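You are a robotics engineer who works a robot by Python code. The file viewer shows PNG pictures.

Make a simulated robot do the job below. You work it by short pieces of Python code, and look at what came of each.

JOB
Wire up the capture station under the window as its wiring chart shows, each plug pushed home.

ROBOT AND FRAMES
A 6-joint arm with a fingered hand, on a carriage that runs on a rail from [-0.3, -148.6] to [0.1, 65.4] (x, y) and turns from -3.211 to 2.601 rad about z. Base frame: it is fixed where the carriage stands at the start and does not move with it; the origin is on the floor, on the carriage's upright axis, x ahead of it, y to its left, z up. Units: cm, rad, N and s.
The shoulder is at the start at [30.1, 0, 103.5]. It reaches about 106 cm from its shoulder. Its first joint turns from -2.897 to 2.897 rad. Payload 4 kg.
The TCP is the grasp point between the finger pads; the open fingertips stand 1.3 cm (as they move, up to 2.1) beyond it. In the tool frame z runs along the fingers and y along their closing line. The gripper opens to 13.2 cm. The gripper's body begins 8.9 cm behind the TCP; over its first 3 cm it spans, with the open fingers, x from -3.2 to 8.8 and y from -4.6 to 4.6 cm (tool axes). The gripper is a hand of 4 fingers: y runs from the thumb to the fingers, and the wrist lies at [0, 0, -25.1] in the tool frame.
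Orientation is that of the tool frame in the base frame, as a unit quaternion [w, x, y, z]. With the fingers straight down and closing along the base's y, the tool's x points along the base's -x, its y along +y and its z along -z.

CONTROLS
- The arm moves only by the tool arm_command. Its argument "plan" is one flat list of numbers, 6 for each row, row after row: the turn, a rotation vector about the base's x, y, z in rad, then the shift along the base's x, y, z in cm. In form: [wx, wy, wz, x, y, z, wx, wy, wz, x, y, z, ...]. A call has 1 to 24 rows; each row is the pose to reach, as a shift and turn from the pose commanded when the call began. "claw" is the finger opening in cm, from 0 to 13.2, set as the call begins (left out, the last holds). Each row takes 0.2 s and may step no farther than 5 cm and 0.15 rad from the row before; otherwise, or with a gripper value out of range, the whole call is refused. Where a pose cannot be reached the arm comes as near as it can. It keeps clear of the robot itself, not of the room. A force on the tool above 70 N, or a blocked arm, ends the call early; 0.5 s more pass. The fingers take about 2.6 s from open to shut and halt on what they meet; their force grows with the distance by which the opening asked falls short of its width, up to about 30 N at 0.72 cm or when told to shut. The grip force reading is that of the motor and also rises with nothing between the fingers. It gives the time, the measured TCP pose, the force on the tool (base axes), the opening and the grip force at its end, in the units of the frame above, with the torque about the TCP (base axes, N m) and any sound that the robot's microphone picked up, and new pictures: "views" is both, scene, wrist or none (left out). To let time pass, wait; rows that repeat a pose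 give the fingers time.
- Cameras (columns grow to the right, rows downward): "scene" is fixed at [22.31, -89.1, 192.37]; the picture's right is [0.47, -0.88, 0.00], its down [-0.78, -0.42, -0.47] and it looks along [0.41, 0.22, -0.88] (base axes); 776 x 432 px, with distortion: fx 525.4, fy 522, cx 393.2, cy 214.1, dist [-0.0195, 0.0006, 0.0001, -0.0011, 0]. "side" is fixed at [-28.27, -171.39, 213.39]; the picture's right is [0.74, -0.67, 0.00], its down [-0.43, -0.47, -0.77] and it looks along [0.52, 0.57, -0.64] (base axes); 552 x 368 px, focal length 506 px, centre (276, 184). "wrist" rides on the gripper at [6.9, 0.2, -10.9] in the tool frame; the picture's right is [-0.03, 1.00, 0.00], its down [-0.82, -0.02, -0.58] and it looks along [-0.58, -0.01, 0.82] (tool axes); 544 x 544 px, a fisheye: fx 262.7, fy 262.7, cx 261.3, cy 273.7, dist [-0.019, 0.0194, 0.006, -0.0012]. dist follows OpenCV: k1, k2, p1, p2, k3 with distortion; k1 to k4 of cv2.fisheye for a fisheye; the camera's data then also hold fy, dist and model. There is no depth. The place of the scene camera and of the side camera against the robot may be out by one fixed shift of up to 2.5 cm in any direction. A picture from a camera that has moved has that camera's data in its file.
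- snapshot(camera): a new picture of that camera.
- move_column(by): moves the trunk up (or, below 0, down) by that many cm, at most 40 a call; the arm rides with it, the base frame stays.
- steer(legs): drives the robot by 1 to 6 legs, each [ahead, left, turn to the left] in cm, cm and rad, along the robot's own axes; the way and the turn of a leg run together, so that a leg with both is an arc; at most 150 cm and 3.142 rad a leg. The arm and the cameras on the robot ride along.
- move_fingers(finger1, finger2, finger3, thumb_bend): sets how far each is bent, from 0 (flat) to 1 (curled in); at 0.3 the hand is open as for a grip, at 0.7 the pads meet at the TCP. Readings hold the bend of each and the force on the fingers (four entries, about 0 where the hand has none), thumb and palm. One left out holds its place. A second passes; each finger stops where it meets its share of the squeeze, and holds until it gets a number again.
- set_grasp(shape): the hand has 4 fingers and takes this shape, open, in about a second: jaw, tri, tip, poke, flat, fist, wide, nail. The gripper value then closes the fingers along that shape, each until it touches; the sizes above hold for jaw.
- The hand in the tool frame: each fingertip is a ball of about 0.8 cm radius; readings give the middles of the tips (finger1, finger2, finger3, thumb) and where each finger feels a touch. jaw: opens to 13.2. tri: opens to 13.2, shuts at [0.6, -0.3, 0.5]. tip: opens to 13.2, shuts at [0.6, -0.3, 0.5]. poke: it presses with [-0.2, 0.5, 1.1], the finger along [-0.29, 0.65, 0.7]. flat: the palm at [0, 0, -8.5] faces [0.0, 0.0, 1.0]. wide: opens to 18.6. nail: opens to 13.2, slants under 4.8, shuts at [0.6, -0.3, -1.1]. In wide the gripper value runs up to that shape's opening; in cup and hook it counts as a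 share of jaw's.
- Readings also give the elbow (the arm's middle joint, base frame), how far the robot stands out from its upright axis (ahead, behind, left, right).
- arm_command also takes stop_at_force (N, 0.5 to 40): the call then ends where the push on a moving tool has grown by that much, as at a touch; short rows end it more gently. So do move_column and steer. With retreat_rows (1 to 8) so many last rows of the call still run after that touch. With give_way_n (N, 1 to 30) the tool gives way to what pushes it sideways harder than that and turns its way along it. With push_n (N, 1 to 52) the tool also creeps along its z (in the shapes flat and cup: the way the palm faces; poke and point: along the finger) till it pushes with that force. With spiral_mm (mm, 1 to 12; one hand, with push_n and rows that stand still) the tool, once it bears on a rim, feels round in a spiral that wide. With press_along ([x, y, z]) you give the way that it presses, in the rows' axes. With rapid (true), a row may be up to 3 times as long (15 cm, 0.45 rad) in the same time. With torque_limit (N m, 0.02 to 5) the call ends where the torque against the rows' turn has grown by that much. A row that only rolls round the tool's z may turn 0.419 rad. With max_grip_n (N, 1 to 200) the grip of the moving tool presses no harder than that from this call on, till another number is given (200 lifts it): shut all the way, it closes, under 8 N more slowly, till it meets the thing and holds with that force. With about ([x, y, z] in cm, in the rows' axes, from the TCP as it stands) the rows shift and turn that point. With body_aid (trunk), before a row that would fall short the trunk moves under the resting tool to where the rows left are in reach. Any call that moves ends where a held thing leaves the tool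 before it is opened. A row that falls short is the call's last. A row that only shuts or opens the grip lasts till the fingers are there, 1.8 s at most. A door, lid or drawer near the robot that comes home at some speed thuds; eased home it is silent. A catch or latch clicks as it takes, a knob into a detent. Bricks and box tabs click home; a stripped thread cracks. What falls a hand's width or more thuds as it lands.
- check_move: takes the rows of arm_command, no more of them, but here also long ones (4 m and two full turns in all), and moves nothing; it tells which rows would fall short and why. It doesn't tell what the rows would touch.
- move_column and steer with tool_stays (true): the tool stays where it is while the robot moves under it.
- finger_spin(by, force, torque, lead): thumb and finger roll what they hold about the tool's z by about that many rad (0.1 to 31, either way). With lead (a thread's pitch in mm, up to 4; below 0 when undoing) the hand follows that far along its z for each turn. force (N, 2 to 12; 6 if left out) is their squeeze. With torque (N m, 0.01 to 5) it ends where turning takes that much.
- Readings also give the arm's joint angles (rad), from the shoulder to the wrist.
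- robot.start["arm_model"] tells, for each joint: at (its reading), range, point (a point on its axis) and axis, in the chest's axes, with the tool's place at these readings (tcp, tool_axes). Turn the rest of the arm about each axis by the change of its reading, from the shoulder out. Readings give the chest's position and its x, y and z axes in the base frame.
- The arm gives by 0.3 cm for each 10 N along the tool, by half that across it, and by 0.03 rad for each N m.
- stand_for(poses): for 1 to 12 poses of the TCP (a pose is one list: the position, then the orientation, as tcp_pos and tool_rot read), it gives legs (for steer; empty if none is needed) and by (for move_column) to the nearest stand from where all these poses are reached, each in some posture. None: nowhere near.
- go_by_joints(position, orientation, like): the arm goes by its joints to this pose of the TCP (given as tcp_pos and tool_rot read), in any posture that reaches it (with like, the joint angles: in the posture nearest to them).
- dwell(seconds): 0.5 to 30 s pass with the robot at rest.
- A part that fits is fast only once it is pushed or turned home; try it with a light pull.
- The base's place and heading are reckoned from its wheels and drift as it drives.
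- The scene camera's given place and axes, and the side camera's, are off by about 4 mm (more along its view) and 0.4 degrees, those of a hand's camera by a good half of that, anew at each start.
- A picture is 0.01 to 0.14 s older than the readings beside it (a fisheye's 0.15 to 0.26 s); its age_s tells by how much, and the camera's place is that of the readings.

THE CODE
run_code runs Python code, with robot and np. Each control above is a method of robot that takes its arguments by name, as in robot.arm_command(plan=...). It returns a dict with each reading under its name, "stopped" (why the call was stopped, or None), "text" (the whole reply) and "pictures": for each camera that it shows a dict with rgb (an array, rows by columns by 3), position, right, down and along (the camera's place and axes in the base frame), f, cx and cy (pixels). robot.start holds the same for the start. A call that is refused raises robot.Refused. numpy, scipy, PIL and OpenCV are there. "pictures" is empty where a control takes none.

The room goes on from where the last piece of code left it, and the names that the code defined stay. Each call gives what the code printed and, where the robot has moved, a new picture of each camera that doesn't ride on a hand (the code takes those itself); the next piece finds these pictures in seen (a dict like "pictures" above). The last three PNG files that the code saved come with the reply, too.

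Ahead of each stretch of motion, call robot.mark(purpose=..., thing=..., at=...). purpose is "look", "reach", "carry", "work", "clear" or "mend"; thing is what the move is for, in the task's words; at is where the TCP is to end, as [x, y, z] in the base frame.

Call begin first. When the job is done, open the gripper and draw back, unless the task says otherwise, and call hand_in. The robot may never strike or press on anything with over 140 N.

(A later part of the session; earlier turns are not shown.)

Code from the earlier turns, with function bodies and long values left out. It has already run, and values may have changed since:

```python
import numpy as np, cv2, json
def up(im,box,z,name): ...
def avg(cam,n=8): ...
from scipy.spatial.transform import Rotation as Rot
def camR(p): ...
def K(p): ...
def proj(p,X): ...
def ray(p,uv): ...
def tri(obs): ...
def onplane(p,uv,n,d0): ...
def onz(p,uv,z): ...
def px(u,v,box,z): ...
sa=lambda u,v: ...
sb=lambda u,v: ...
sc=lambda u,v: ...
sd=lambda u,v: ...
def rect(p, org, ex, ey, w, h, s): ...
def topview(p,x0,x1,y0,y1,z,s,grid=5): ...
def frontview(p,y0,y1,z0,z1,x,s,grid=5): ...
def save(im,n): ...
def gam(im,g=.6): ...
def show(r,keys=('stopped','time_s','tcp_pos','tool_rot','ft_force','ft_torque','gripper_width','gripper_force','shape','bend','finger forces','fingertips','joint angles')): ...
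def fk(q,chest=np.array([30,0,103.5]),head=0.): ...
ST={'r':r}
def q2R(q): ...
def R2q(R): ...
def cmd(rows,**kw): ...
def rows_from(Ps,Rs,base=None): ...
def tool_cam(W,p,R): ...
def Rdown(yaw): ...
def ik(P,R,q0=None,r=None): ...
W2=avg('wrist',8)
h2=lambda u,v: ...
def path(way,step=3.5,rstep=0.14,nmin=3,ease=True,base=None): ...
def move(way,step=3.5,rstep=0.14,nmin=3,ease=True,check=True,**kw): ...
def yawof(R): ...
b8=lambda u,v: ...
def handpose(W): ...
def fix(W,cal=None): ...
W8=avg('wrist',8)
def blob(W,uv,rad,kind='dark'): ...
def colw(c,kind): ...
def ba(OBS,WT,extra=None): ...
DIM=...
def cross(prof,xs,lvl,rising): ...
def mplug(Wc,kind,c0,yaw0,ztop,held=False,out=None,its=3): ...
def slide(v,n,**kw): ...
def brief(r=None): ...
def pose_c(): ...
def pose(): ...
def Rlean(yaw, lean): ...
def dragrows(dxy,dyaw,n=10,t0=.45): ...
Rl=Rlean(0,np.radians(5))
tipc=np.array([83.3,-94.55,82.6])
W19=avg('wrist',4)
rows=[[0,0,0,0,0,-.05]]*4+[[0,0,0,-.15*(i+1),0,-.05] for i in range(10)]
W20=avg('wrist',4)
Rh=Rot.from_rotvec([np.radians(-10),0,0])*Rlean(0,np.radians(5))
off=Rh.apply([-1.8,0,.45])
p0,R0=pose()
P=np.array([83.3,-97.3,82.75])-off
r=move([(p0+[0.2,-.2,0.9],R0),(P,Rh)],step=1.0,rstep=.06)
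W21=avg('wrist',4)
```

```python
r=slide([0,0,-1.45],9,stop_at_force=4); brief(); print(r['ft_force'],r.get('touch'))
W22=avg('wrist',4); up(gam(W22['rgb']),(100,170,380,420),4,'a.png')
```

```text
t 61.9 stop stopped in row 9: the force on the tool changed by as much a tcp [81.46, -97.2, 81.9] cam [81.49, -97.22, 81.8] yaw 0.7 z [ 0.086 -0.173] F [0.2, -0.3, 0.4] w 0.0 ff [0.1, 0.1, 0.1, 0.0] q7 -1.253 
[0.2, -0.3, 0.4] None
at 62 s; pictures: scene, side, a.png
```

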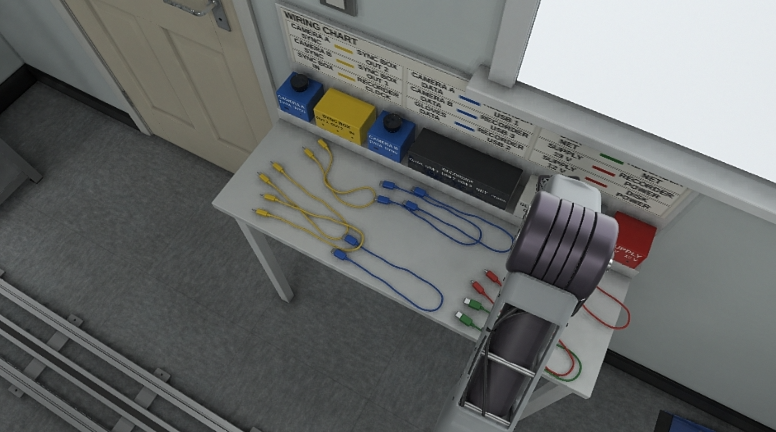

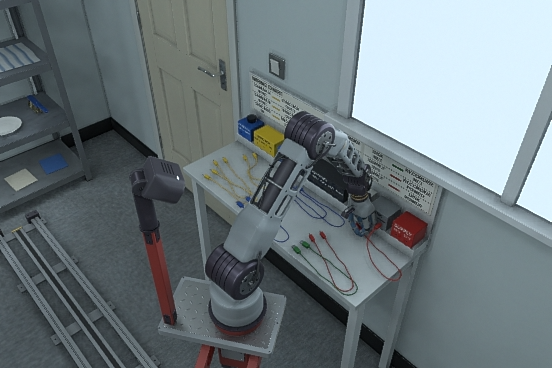

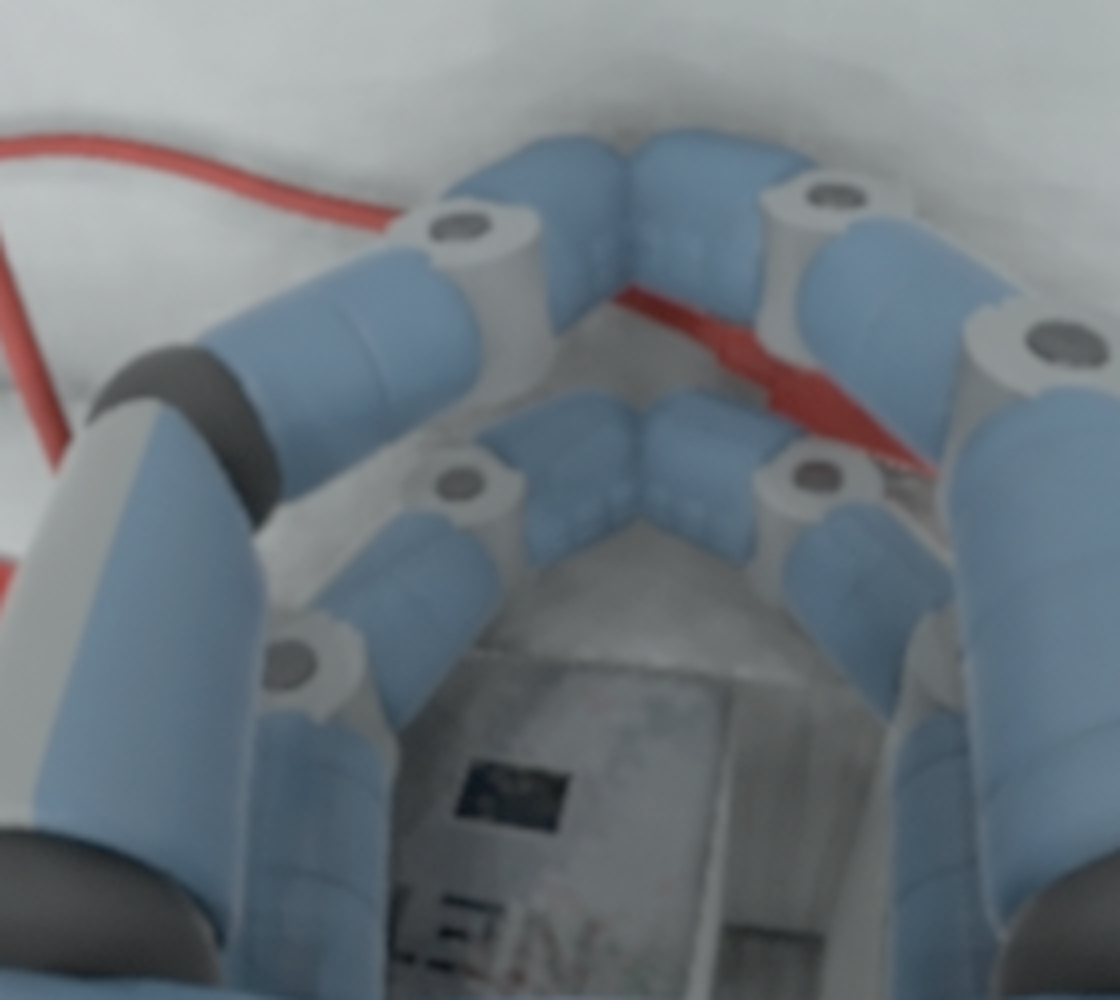

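```python
def tipway(x,y,z,R): return (np.array([x,y,z])-R.apply([-1.8,0,0]),R)
Rm=Rot.from_rotvec([np.radians(-4),0,0])*Rlean(0,np.radians(2))
r=move([tipway(82.3,-97.0,81.8,Rm),tipway(81.0,-96.1,81.62,Rdown(0))],step=.4,rstep=.04,stop_at_force=8); brief(); print(r['ft_force'],r.get('touch'))
W23=avg('wrist',4); up(gam(W23['rgb']),(100,170,380,420),4,'a.png')
save(topview(fix(W23),76,87,-104,-90,80.7,70,1),'b.png')
```

```text
t 63.6 stop  tcp [79.15, -96.12, 81.73] cam [79.3, -96.04, 81.87] yaw 0.3 z [-0.006  0.002] F [0.8, -1.0, 0.6] w 0.0 ff [0.0, 0.0, 0.0, 0.0] q7 -1.587 
[0.8, -1.0, 0.6] None
at 64 s; pictures: scene, side, a.png, b.png
```

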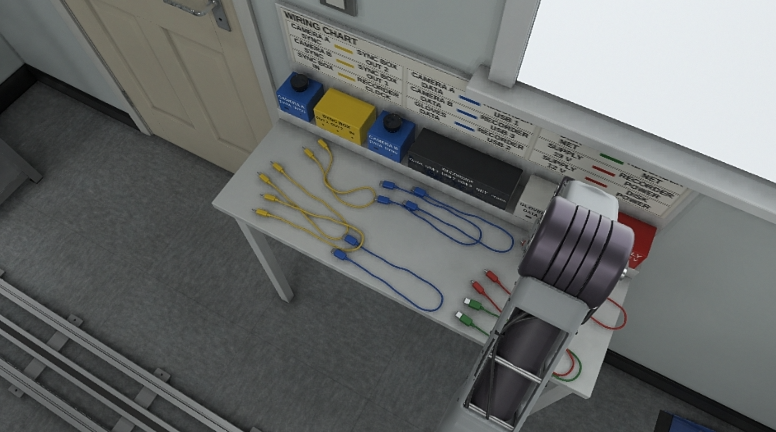

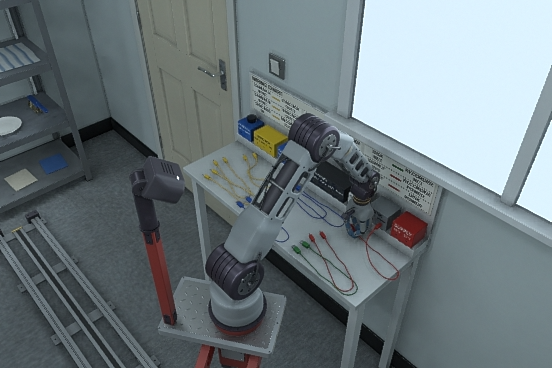

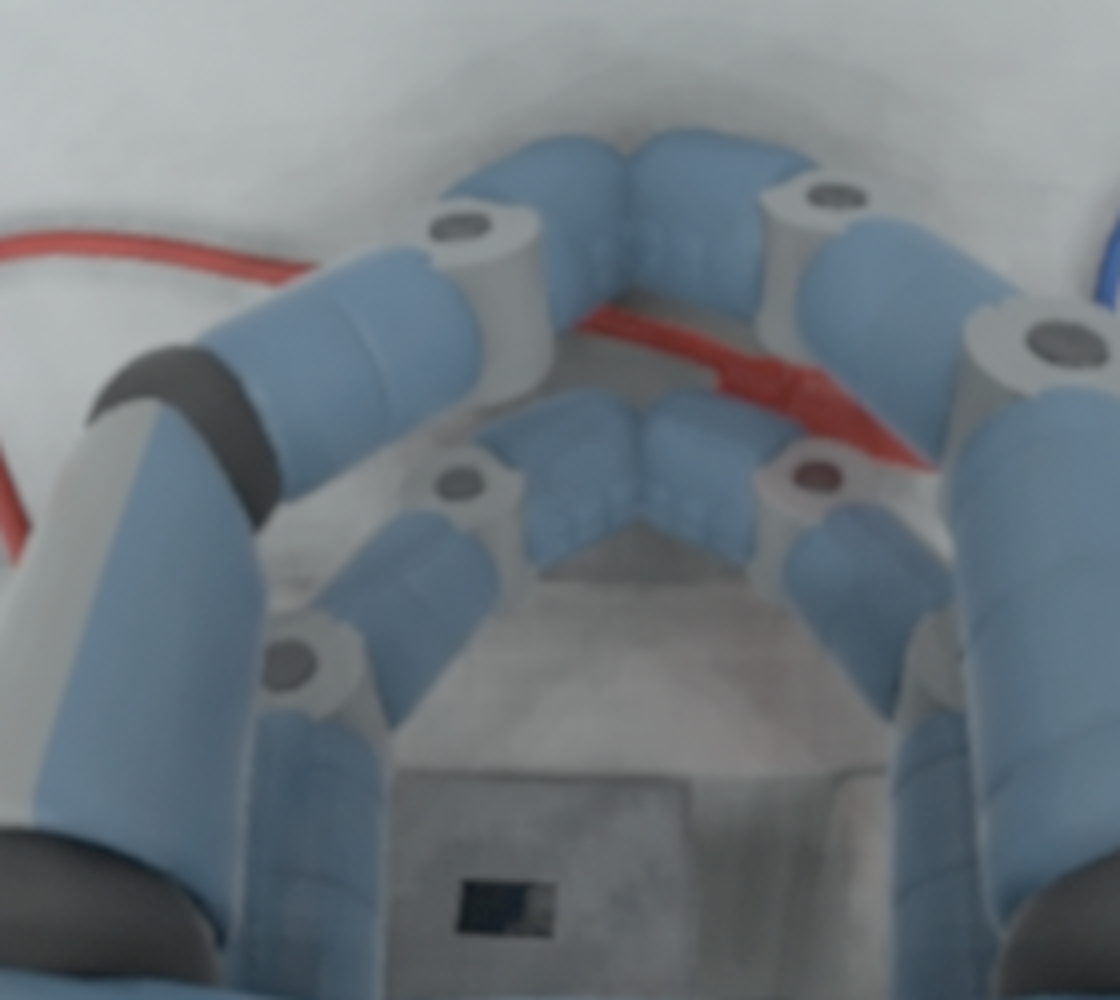

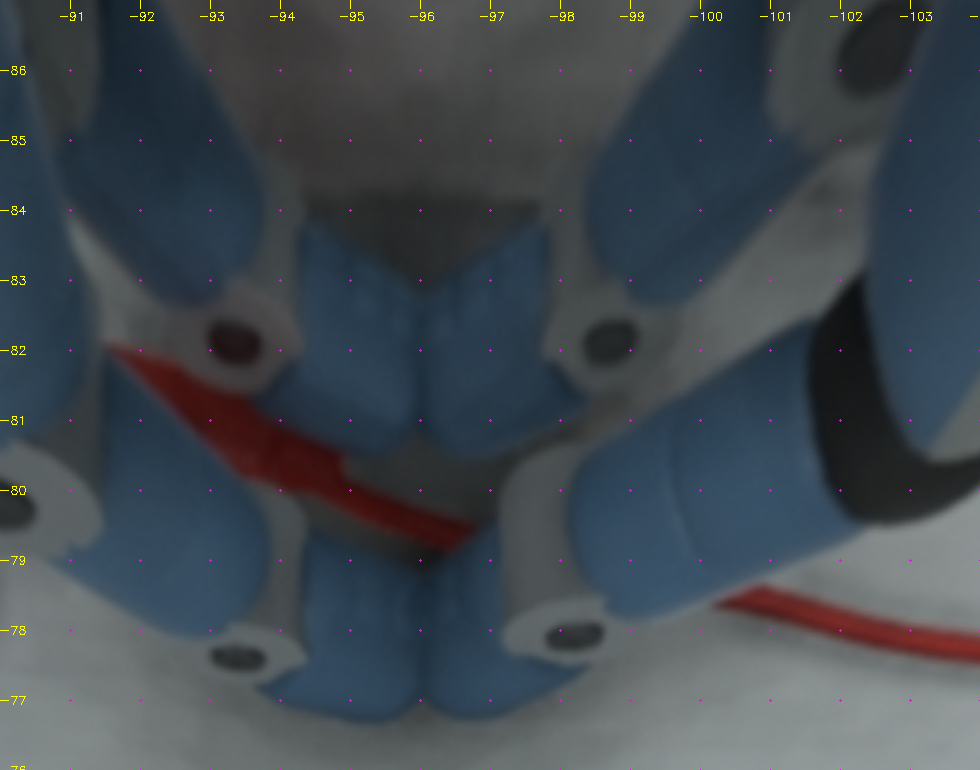

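```python
r=cmd([[0,0,0,-.3,0,-.12]]+[[0,0,0,-.3-.45*(i+1),0,-.18] for i in range(6)],stop_at_force=8); brief()
W24=avg('wrist',4)
save(topview(fix(W24),72,85,-102,-86,80.7,70,1),'b.png')
```

```text
t 65.5 stop  tcp [76.13, -96.03, 81.63] cam [76.24, -96.09, 81.45] yaw 0.3 z [-0.004 -0.   ] F [-0.3, -0.5, 0.5] w 0.0 ff [0.0, 0.1, 0.0, 0.0] q7 -1.587
at 66 s; pictures: scene, side, b.png
```

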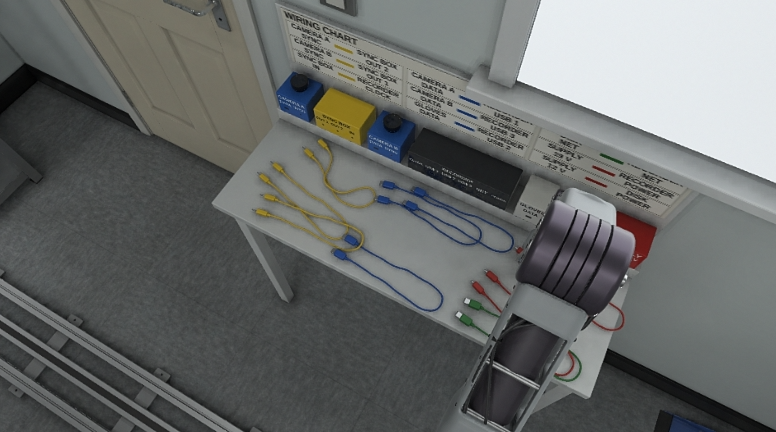

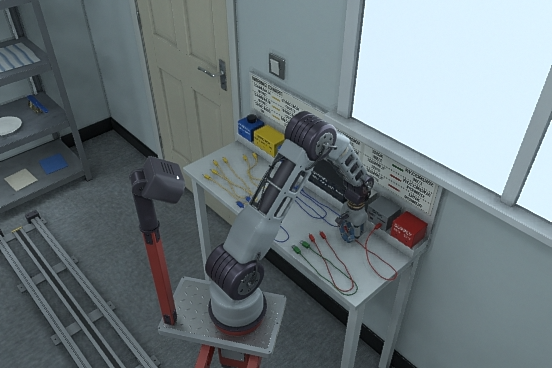

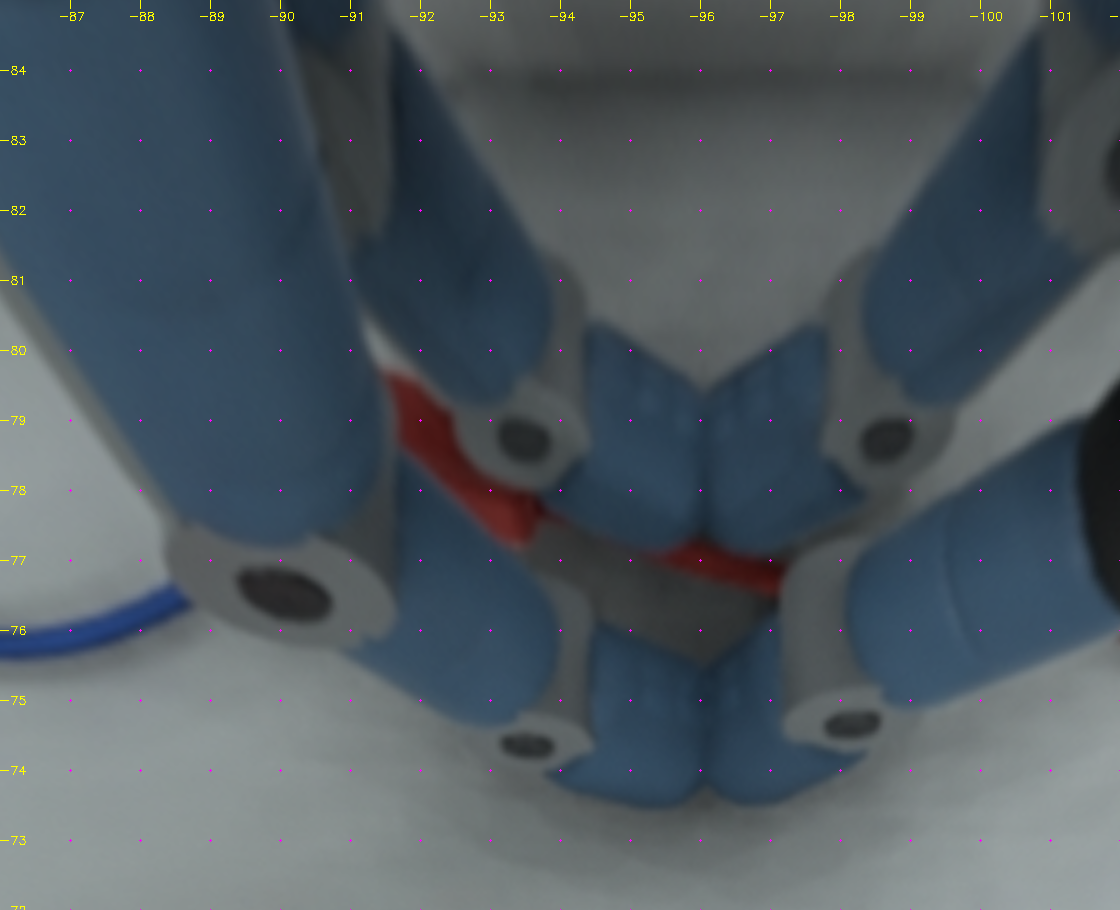

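```python
ZT=80.0
def dvec(yw): return np.array([np.cos(yw),np.sin(yw),0])
BACK=2.25
def hoverpose(c,yw,z=84.6):
    P=np.array([c[0],c[1],0.])-BACK*dvec(yw); P[2]=z; return P,Rdown(yw)
def look(kind,c,yw,name='a.png',held=False,ztop=None):
    W=avg('wrist',6); out=[]
    c,yw,ws=mplug(fix(W),kind,c,yw,ztop or ZT+DIM[kind]['H'],held=held,out=out)
    print('plug',c.round(2),'yaw %.1f'%np.degrees(yw),'w',[float(x) for x in ws])
    big=cv2.resize(gam(W['rgb'],.75)[::-1,::-1],None,fx=1.7,fy=1.7,interpolation=cv2.INTER_CUBIC)
    o=cv2.resize(out[0],None,fx=big.shape[0]/out[0].shape[0],fy=big.shape[0]/out[0].shape[0]); save(np.hstack([big,o[:big.shape[0]]]),name)
    return W,c,yw
c=np.array([78.3,-92.3]);yw=np.radians(68)
p0,R0=pose(); P,R=hoverpose(c,yw)
robot.mark(purpose='reach',thing='second plug of the first red cable',at=[P[0],P[1],81.4])
r=move([(p0+[.3,0,2.2],R0),(P,R)],claw=2.1); brief()
Wh,c,yw=look('red',c,yw)
```

```text
t 68.8 stop  tcp [77.4, -94.42, 84.68] cam [77.42, -94.47, 84.46] yaw 68.0 z [ 0.003 -0.001] F [-0.1, -0.1, 0.4] w 2.06 ff [0.0, 0.0, 0.0, 0.1] q7 -2.738 
plug [ 78.16 -92.26  81.2 ] yaw 77.8 w [1.23, 1.28]
at 69 s; pictures: scene, side, a.png
```

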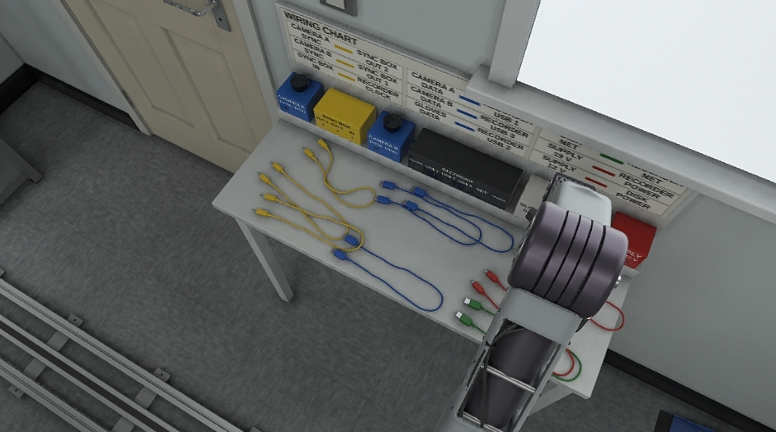

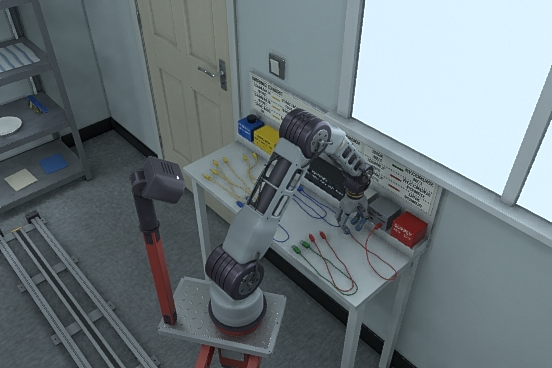

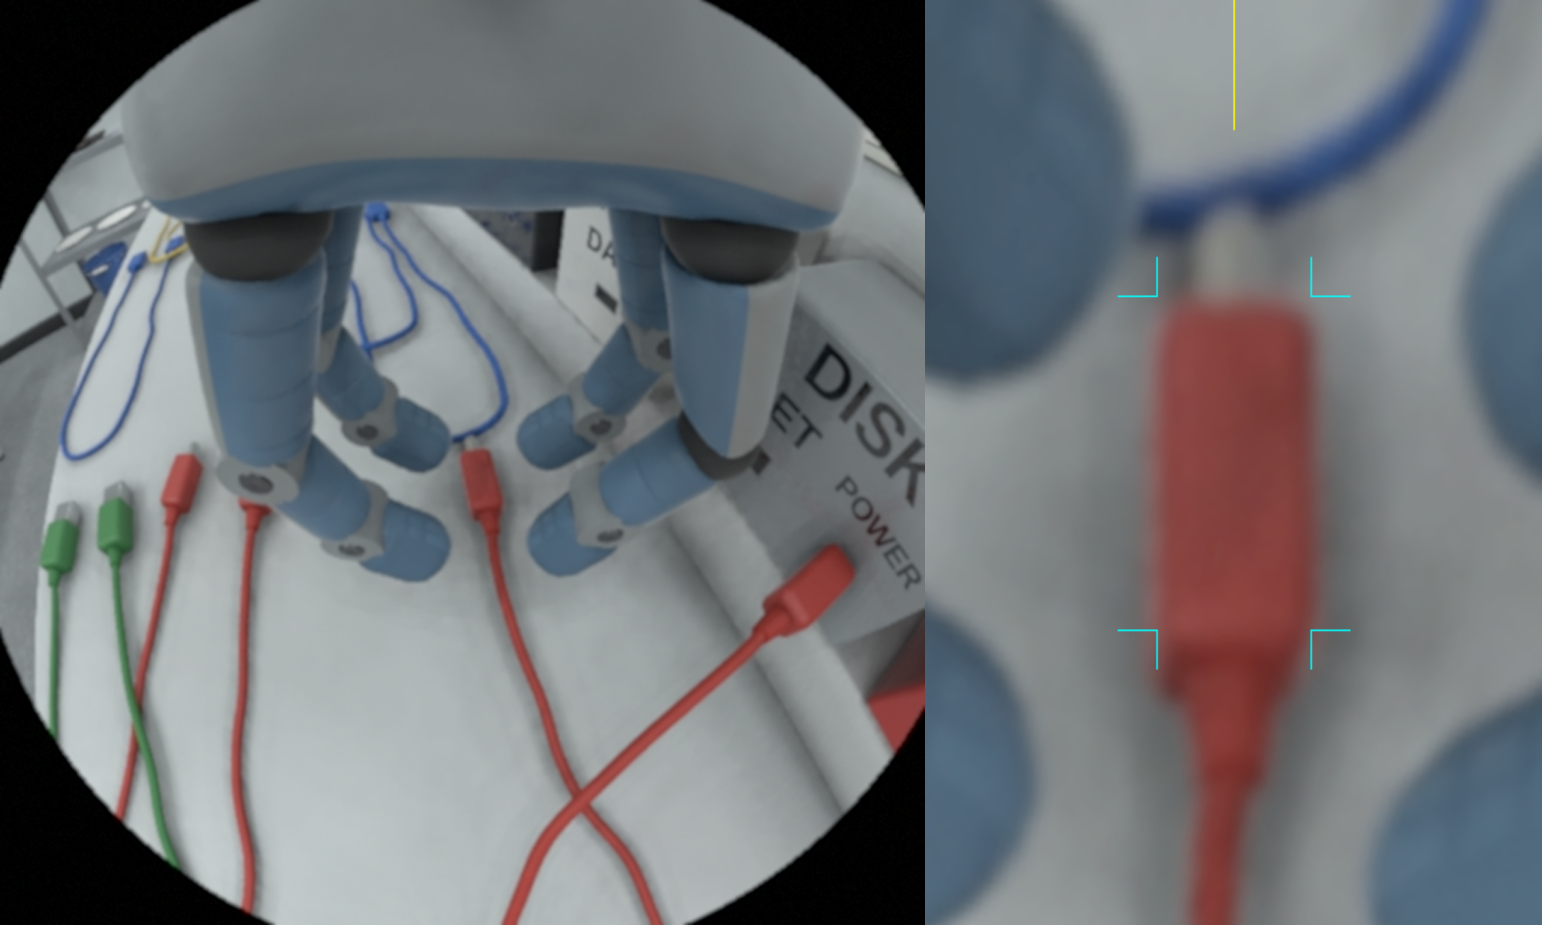

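```python
GR={}
def descend(c,yw,zs=81.85,zend=81.1,claw=None):
    P,R=hoverpose(c,yw,zs); Ps,Rs=path([(P+[0,0,.7],R),(P,R)],step=.5,rstep=.06,ease=False)
    z=zs
    while z>zend: z-=.09; Ps.append(np.array([P[0],P[1],z])); Rs.append(R)
    kw={} if claw is None else {'claw':claw}
    r=cmd(rows_from(Ps,Rs),stop_at_force=2.0,**kw); brief(); print('touch',r.get('touch')); return r
def pinch(kind,c,yw):
    Wa=avg('wrist',5); pa,Ra=pose(); out=[]
    ca,ya,_=mplug(fix(Wa),kind,c,yw,ZT+DIM[kind]['H'],out=out)
    r=robot.move_fingers(finger2=0.85,finger3=0.85); ST['r']=r; brief(); print(r['fingertips'],r.get('touch'))
    Wb=avg('wrist',5); pb,Rb=pose()
    cb,yb,ws=mplug(fix(Wb),kind,ca,ya,ZT+DIM[kind]['H'],held=True,out=out)
    hp,hR=handpose(Wa); print('before: in tool',hR.inv().apply(ca-hp).round(2),'dyaw %.1f'%np.degrees(ya-yawof(hR)))
    hp,hR=handpose(Wb); print('after: in tool',hR.inv().apply(cb-hp).round(2),'dyaw %.1f'%np.degrees(yb-yawof(hR)),[float(x) for x in ws])
    GR.update(kind=kind,zpick=(pa[2]+pb[2])/2,Wa=Wa,Wb=Wb); print('zpick',GR['zpick'].round(2))
    return out
XF=84.65
SOCK={}
for k,uv in {'12V':(314,623),'19V':(373,625),'dpow':(477,624),'dnet':(545,623),'glov':(669,619)}.items():
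    SOCK[k]=onplane(fix(W2),blob(W2,h2(*uv),5 if 'V' in k else 8),[1,0,0],XF)[0]; print(k,SOCK[k].round(2))
r=descend(c,yw); out=pinch('red',c,yw); save(np.hstack(out),'a.png')
```

```text
12V [  84.65 -113.22   85.99]
19V [  84.65 -108.96   85.99]
dpow [  84.65 -102.13   86.03]
dnet [ 84.65 -97.91  86.06]
glov [ 84.65 -89.97  86.12]
t 71.9 stop stopped in row 13: the force on the tool changed by as much  tcp [77.57, -94.48, 81.46] cam [77.67, -94.43, 81.47] yaw 77.2 z [-0.002 -0.001] F [-1.0, -0.4, 0.0] w 2.13 ff [0.0, 0.0, 0.3, 0.1] q7 -2.901 
touch None
t 72.8 stop  tcp [77.58, -94.48, 81.45] cam [77.68, -94.44, 81.47] yaw 77.2 z [-0.002 -0.001] F [0.13, -0.19, -0.19] w 2.15 ff [0.0, 9.1, 9.1, 0.1] q7 -2.901 
[[1.78, 1.83, 0.53], [-1.81, 1.27, 0.28], [-1.76, -1.17, 0.36], [1.76, -1.79, 0.47]] [None, [-1.79, 0.73, 0.25], [-1.78, -0.6, 0.23], None]
before: in tool [-2.37 -0.12  0.28] dyaw 0.3
after: in tool [-2.5   0.01  0.27] dyaw 0.6 [1.23, 1.28]
zpick 81.46
at 73 s; pictures: scene, side, a.png
```

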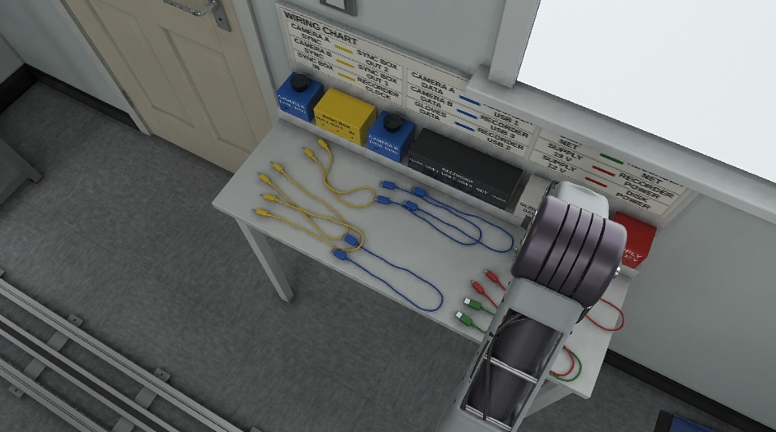

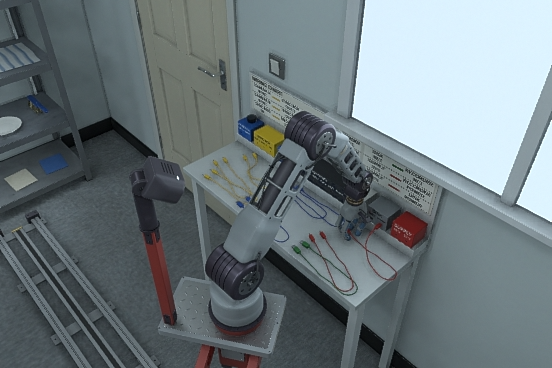

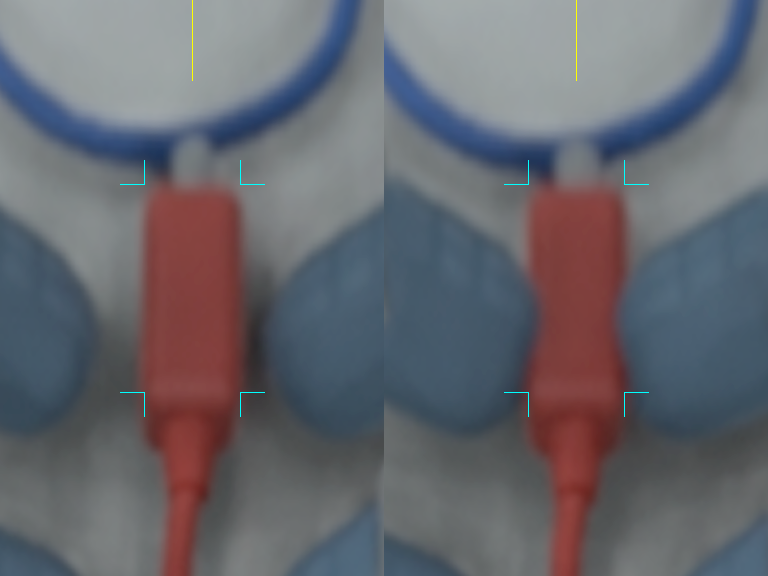

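```python
ZS=86.14
def setgrip(lift):
    D=DIM[GR['kind']]; GR['ztop']=GR['zpick']-ZT-D['H']-lift; GR['zaxis']=GR['ztop']+D['H']/2
    hp,hR=handpose(GR['Wb']); c,yw,_=mplug(fix(GR['Wb']),GR['kind'],hp+hR.apply([-2.3,0,0]),yawof(hR),hp[2]-GR['ztop'],held=True)
    GR['c']=hR.inv().apply(c-hp); GR['dyaw']=yw-yawof(hR); print('grip',GR['c'].round(2),'zaxis %.2f'%GR['zaxis'],'dyaw %.1f'%np.degrees(GR['dyaw']))
def prepose(y,gap=1.6):
    D=DIM[GR['kind']]; R=Rdown(-GR['dyaw'])
    tip=R.apply(GR['c'])+np.array([D['L']/2+D['pin'],0,0])
    return np.array([XF-gap-tip[0],y-tip[1],ZS+GR['zaxis']]),R
DIM['red']['pin']=0.9
def aim(ysock,name='a.png',show=True):
    W=avg('wrist',8); Wc=fix(W); hp,hR=handpose(W); kind=GR['kind']; D=DIM[kind]; out=[]
    c,yw,ws=mplug(Wc,kind,hp+hR.apply(GR['c']),yawof(hR)+GR['dyaw'],hp[2]-GR['ztop'],held=True,out=out)
    print('in tool',hR.inv().apply(c-hp).round(2),'was',GR['c'].round(2),'plug yaw %.1f'%np.degrees(yw),[float(x) for x in ws])
    tip=c+dvec(yw)*(D['L']/2+D['pin']); tip[2]-=D['H']/2
    s=110; im=gam(frontview(Wc,ysock-4,ysock+4,ZS-3.5,ZS+4.5,XF,s,1),.55).copy()
    u=int((ysock+4-tip[1])*s); cv2.line(im,(u,int(3.4*s)),(u,int(3.9*s)),(0,255,255),1); cv2.line(im,(u,int(5.1*s)),(u,int(5.6*s)),(0,255,255),1)
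    for uu in(2.4,5.1): cv2.line(im,(int(uu*s),int(4.5*s)),(int((uu+.5)*s),int(4.5*s)),(0,255,255),1)
    o=cv2.resize(out[0],None,fx=im.shape[0]/out[0].shape[0],fy=im.shape[0]/out[0].shape[0]); save(np.hstack([im,o[:im.shape[0]]]),name)
    up(gam(W['rgb'],.75)[::-1,::-1],(0,0,544,544),1.8,'b.png') if False else save(cv2.resize(gam(W['rgb'],.75)[::-1,::-1],None,fx=1.7,fy=1.7,interpolation=cv2.INTER_CUBIC),'b.png')
    print('tip',tip.round(2),'hand',hp.round(2),pose()[0].round(2))
    GR.update(W=W,tip=tip,yw=yw); return W
def sockfit(W,ysock,shape,z0=None):
    """match the socket's outline in the rectified front view -> y,z on the plane XF"""
    s=50; h=1.3; z0=z0 or ZS
    im=rect(fix(W),[XF,ysock+h+.9,z0+h],[0,-1,0],[0,0,-1],2*(h+.9),2*h,s).astype(float).sum(2)
    Y,Z=np.meshgrid(ysock+h+.9-(np.arange(im.shape[1])+.5)/s,z0+h-(np.arange(im.shape[0])+.5)/s)
    def sdf(y,z):
        if shape[1] is None: return np.hypot(Y-y,Z-z)-shape[0]/2
        return np.maximum(np.abs(Y-y)-shape[0]/2,np.abs(Z-z)-shape[1]/2)
    def score(y,z):
        d=sdf(y,z); m=d<.32
        A=np.c_[np.ones(m.sum()),(Y-y)[m],(Z-z)[m],1/(1+np.exp(d[m]/.04)),np.exp(-((d[m]-.03)/.08)**2)]
        k,res,_,_=np.linalg.lstsq(A,im[m],rcond=None); k0,res0,_,_=np.linalg.lstsq(A[:,:3],im[m],rcond=None)
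        return (res0[0]-res[0])/m.sum()*(1 if (k[3]<0 or k[4]>0) else .1)
    best=max((score(ysock+a,z0+b),ysock+a,z0+b) for a in np.arange(-.6,.61,.1) for b in np.arange(-.5,.51,.1))
    best=max((score(best[1]+a,best[2]+b),best[1]+a,best[2]+b) for a in np.arange(-.08,.081,.02) for b in np.arange(-.08,.081,.02))
    print('socket y %.2f z(on XF) %.2f score %.0f'%(best[1],best[2],best[0])); return best[1],best[2]
SHP={'red':(.58,None),'yellow':(.4,None),'green':(1.22,.85),'blue':(1.28,.52)}
print(sockfit(W8,-102.1,SHP['red']))
setgrip(.14)
p0,R0=pose(); P,R=prepose(-113.2,1.9)
robot.mark(purpose='carry',thing='red plug to SUPPLY 12 V',at=[P[0]+2.8,P[1],P[2]])
r=move([(p0+[0,0,3],R0),([75.5,-96.5,89.5],Rdown(1.0)),([74.5,-106,90.3],Rdown(.45)),([76.2,-112.5,88],Rdown(.08)),(P,R)],rstep=.12); brief()
W=aim(-113.2); ys,zs=sockfit(W,-113.2,SHP['red'])
```

```text
socket y -102.16 z(on XF) 86.14 score 1896
(np.float64(-102.15999999999998), np.float64(86.14))
grip [-2.36  0.02  0.13] zaxis 0.72 dyaw 0.6
t 76.1 stop  tcp [78.14, -113.29, 86.68] cam [78.36, -113.18, 86.79] yaw -0.1 z [-0.006 -0.002] F [0.7, 0.4, -0.6] w 2.15 ff [0.1, 9.2, 9.2, 0.1] q7 -1.876 
in tool [-2.32 -0.01  0.1 ] was [-2.36  0.02  0.13] plug yaw -0.6 [1.19, 1.24]
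tip [  82.86 -113.19   86.07] hand [  78.34 -113.16   86.79] [  78.24 -113.23   86.73]
socket y -113.02 z(on XF) 86.28 score 511
at 77 s; pictures: scene, side, a.png, b.png
```

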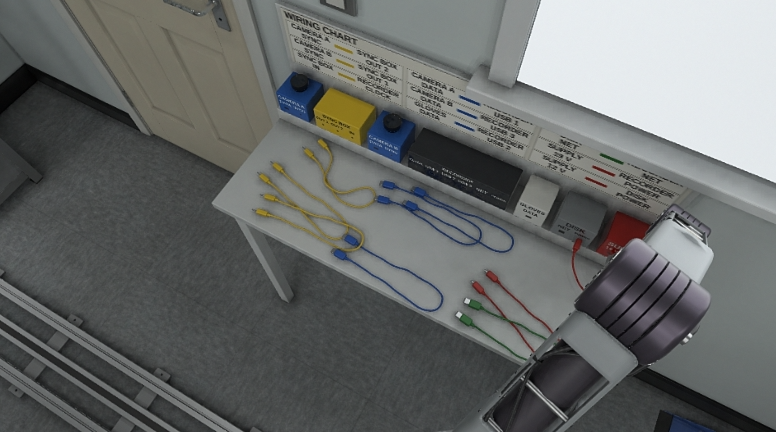

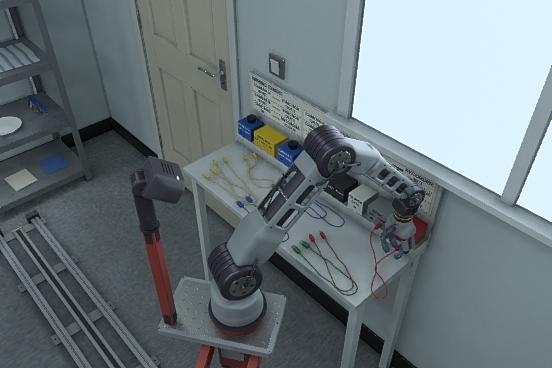

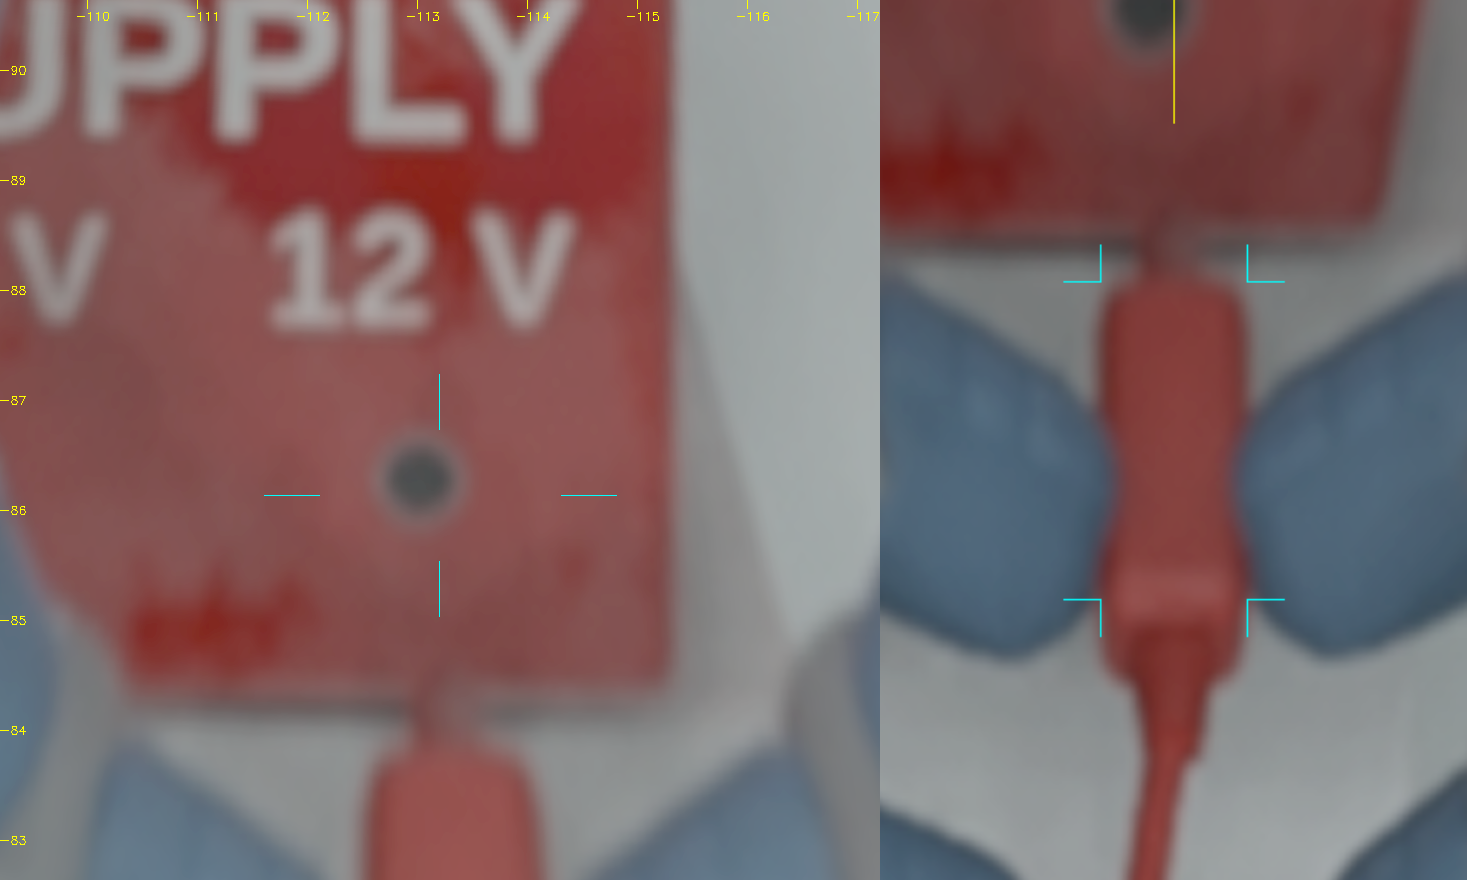

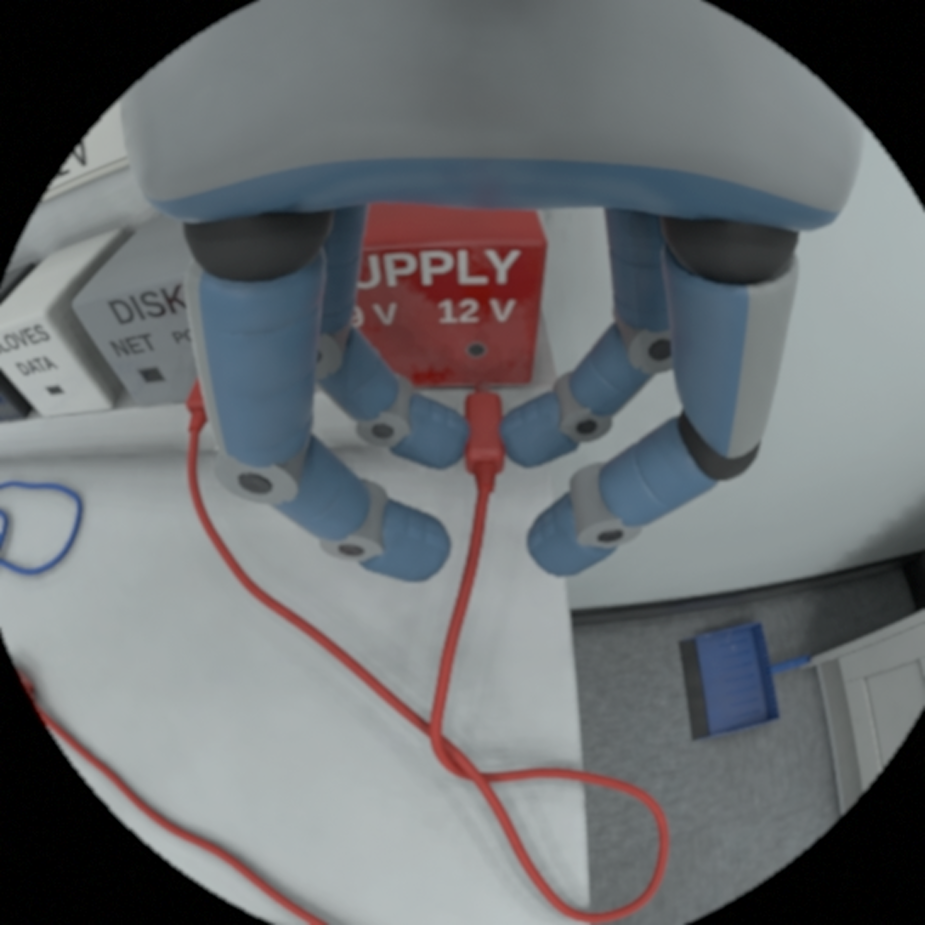

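```python
def enter(dy,dz,dyaw=0,f=6,extra=0.25):
    """advance from the aimed pose; returns depth of the pin at the stop"""
    p0,R0=pose(); hp,hR=handpose(GR['W']); tipoff=GR['tip']-hp
    gap=XF-(p0[0]+tipoff[0]); pin=DIM[GR['kind']]['pin']
    Q=Rot.from_rotvec([0,0,dyaw]); comp=tipoff-Q.apply(tipoff)
    xs=[]; x=0
    n=max(2,int(np.ceil((gap-.45)/.45))); xs=list(np.linspace(0,gap-.45,n+1)[1:]); x=xs[-1]
    while x<gap+pin+extra: x+=.14; xs.append(x)
    rows=[]
    for i,x in enumerate(xs):
        t=min(1,(i+1)/max(1,n-0.5)); rows.append(np.r_[0,0,dyaw*t,np.array([x,dy*t,dz*t])+comp*t])
    r=cmd(rows[:24],stop_at_force=f); brief()
    GR['x0']=p0[0]+gap; dep=pose()[0][0]-GR['x0']; print('gap was %.2f depth %.2f of %.2f'%(gap,dep,pin)); return dep
def snap(name='a.png'):
    W=avg('wrist',6); save(cv2.resize(gam(W['rgb'],.6)[250:360,205:315][::-1,::-1],None,fx=7,fy=7,interpolation=cv2.INTER_CUBIC),name); return W
def seat(dist,f=17):
    r=slide([dist,0,0],int(np.ceil(dist/.1)),stop_at_force=f); brief(); print('depth %.2f'%(pose()[0][0]-GR['x0']),r['ft_force']); return r
robot.mark(purpose='work',thing='red plug into SUPPLY 12 V',at=[80.95,-113.05,86.85])
dep=enter(ys-GR['tip'][1],0.09,np.radians(.5)); W=snap()
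if dep>0.35:
    r=seat(0.9-dep+0.5); W=snap('b.png')
```

```text
t 80.1 stop stopped in row 12: the force on the tool changed by as much  tcp [80.41, -112.96, 86.97] cam [80.34, -113.11, 87.0] yaw -0.1 z [-0.006 -0.004] F [-1.9, -0.3, -0.5] w 2.15 ff [0.0, 9.3, 9.4, 0.0] q7 -1.864 
gap was 1.89 depth 0.24 of 0.90
at 80 s; pictures: scene, side, a.png
```

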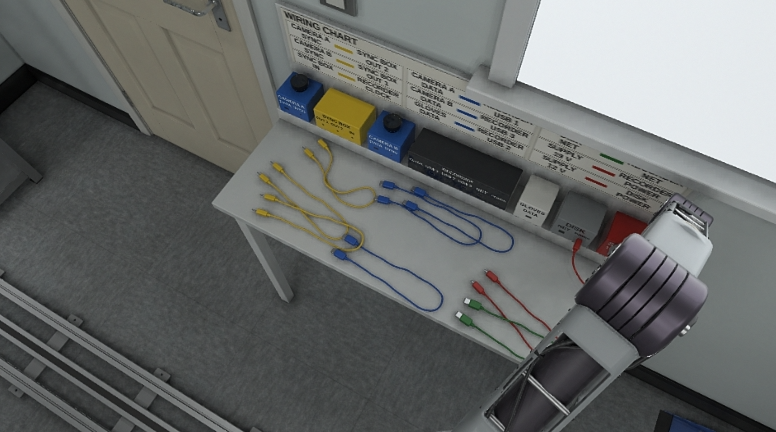

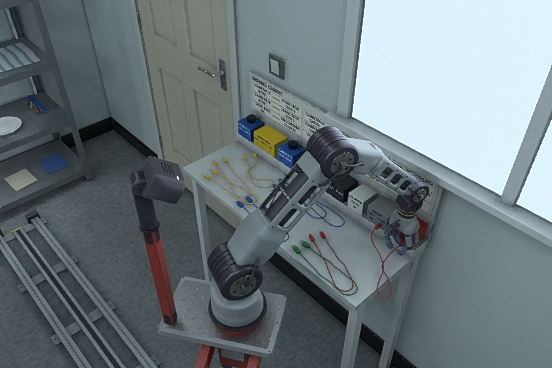

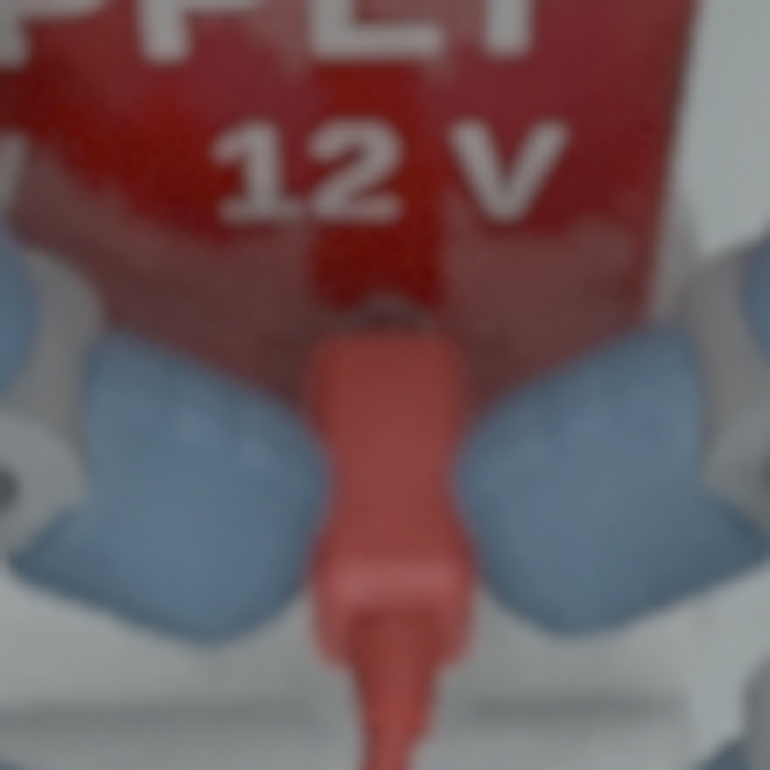

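```python
r=seat(1.0); W=snap('a.png')
def pull():
    fx=ST['r']['ft_force'][0]; d=-(max(0,-fx)+2.5)/18.
    r=cmd([[0,0,0,d*.5,0,0]]+[[0,0,0,d,0,0]]*3); brief(); return r['mean force'][0]
if r.get('heard'): f=pull(); W=snap('b.png')
```

```text
t 82.3 stop  tcp [81.06, -113.06, 86.79] cam [81.08, -112.95, 86.93] yaw -0.1 z [-0.012 -0.004] F [-9.1, -0.2, 0.8] w 2.15 ff [0.1, 9.3, 10.0, 0.1] q7 -1.861 HEARD snap
depth 0.94 [-9.1, -0.2, 0.8]
t 83.2 stop  tcp [80.81, -113.01, 86.97] cam [80.86, -113.08, 86.9] yaw -0.2 z [-0.004 -0.004] F [2.59, -1.81, -0.54] w 2.15 ff [0.0, 9.1, 10.4, 0.1] q7 -1.861
at 83 s; pictures: scene, side, a.png, b.png
```

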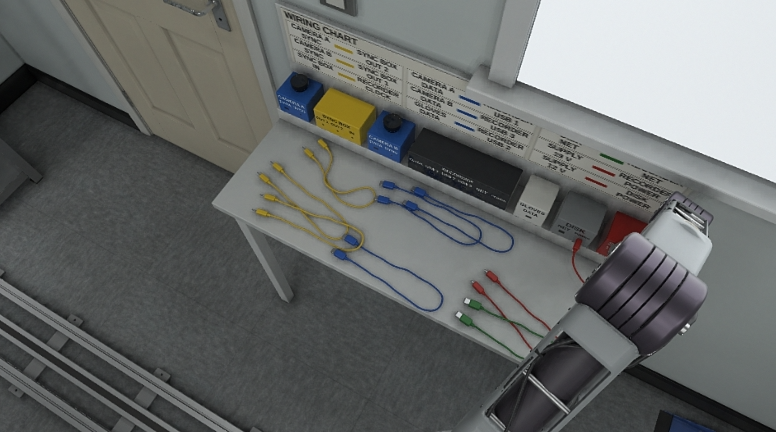

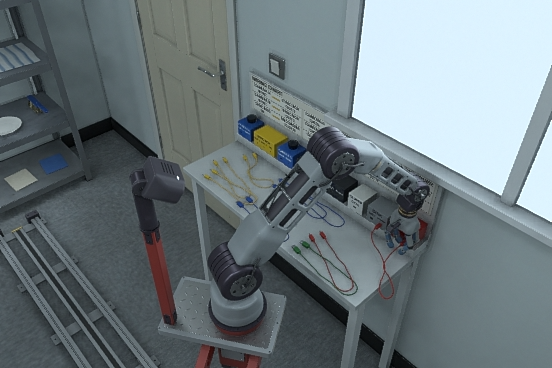

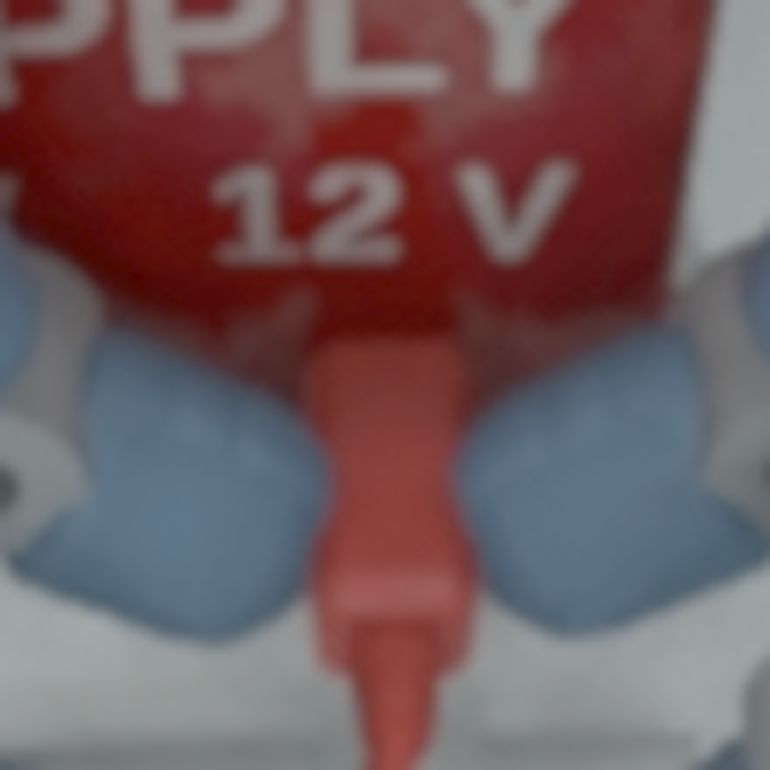

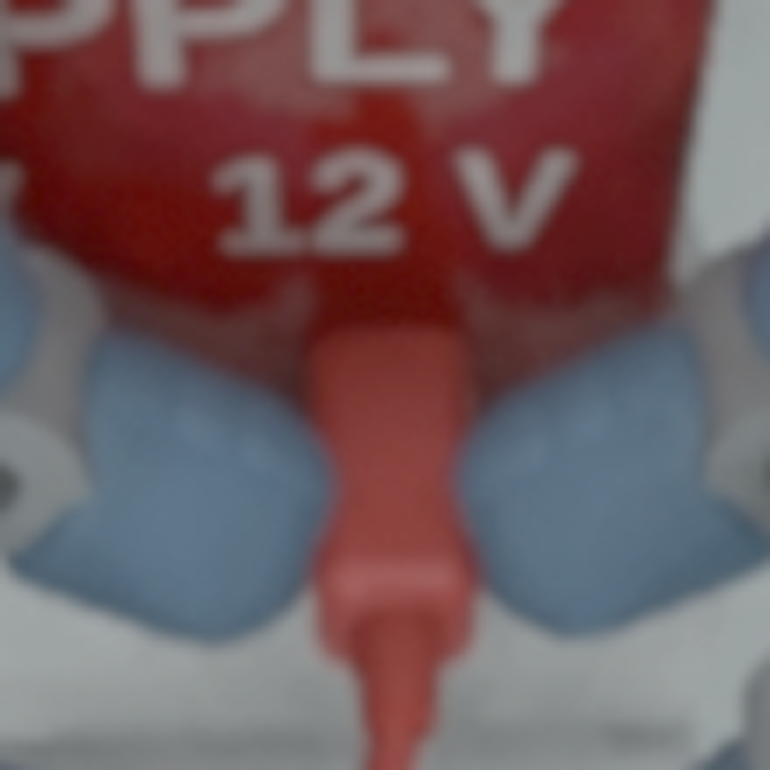

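```python
def bend(w): return 0.7-0.4*w/13.2
def release(w):
    r=robot.move_fingers(finger2=bend(w),finger3=bend(w)); ST['r']=r; brief(); print(r['fingertips'])
robot.mark(purpose='clear',thing='red plug in SUPPLY 12 V',at=[79.5,-112.5,90.3])
release(2.1)
c=np.array([69.6,-88.5]);yw=np.radians(72)
p0,R0=pose(); P,R=hoverpose(c,yw)
robot.mark(purpose='reach',thing='plug of the second red cable',at=[P[0],P[1],81.4])
r=move([(p0+[-.3,0,2.0],R0),(p0+[-3,2.5,4.0],Rdown(.1)),([71.5,-98,89.5],Rdown(.8)),(P,R)]); brief()
Wh,c,yw=look('red',c,yw)
```

```text
t 84.4 stop  tcp [80.8, -112.95, 86.94] cam [80.71, -113.0, 86.74] yaw -0.1 z [-0.008 -0.004] F [0.71, -0.43, -0.03] w 2.15 ff [0.1, 0.0, 0.0, 0.0] q7 -1.862 
[[1.78, 1.83, 0.53], [-1.74, 2.01, 0.5], [-1.8, -1.97, 0.49], [1.76, -1.79, 0.47]]
t 87.5 stop  tcp [68.89, -90.66, 84.74] cam [68.8, -90.77, 84.58] yaw 72.2 z [ 0.001 -0.002] F [0.2, -0.3, 0.1] w 2.15 ff [0.0, 0.1, 0.0, 0.1] q7 -2.717 
plug [ 69.54 -88.4   81.2 ] yaw 73.3 w [1.22, 1.22]
at 87 s; pictures: scene, side, a.png
```

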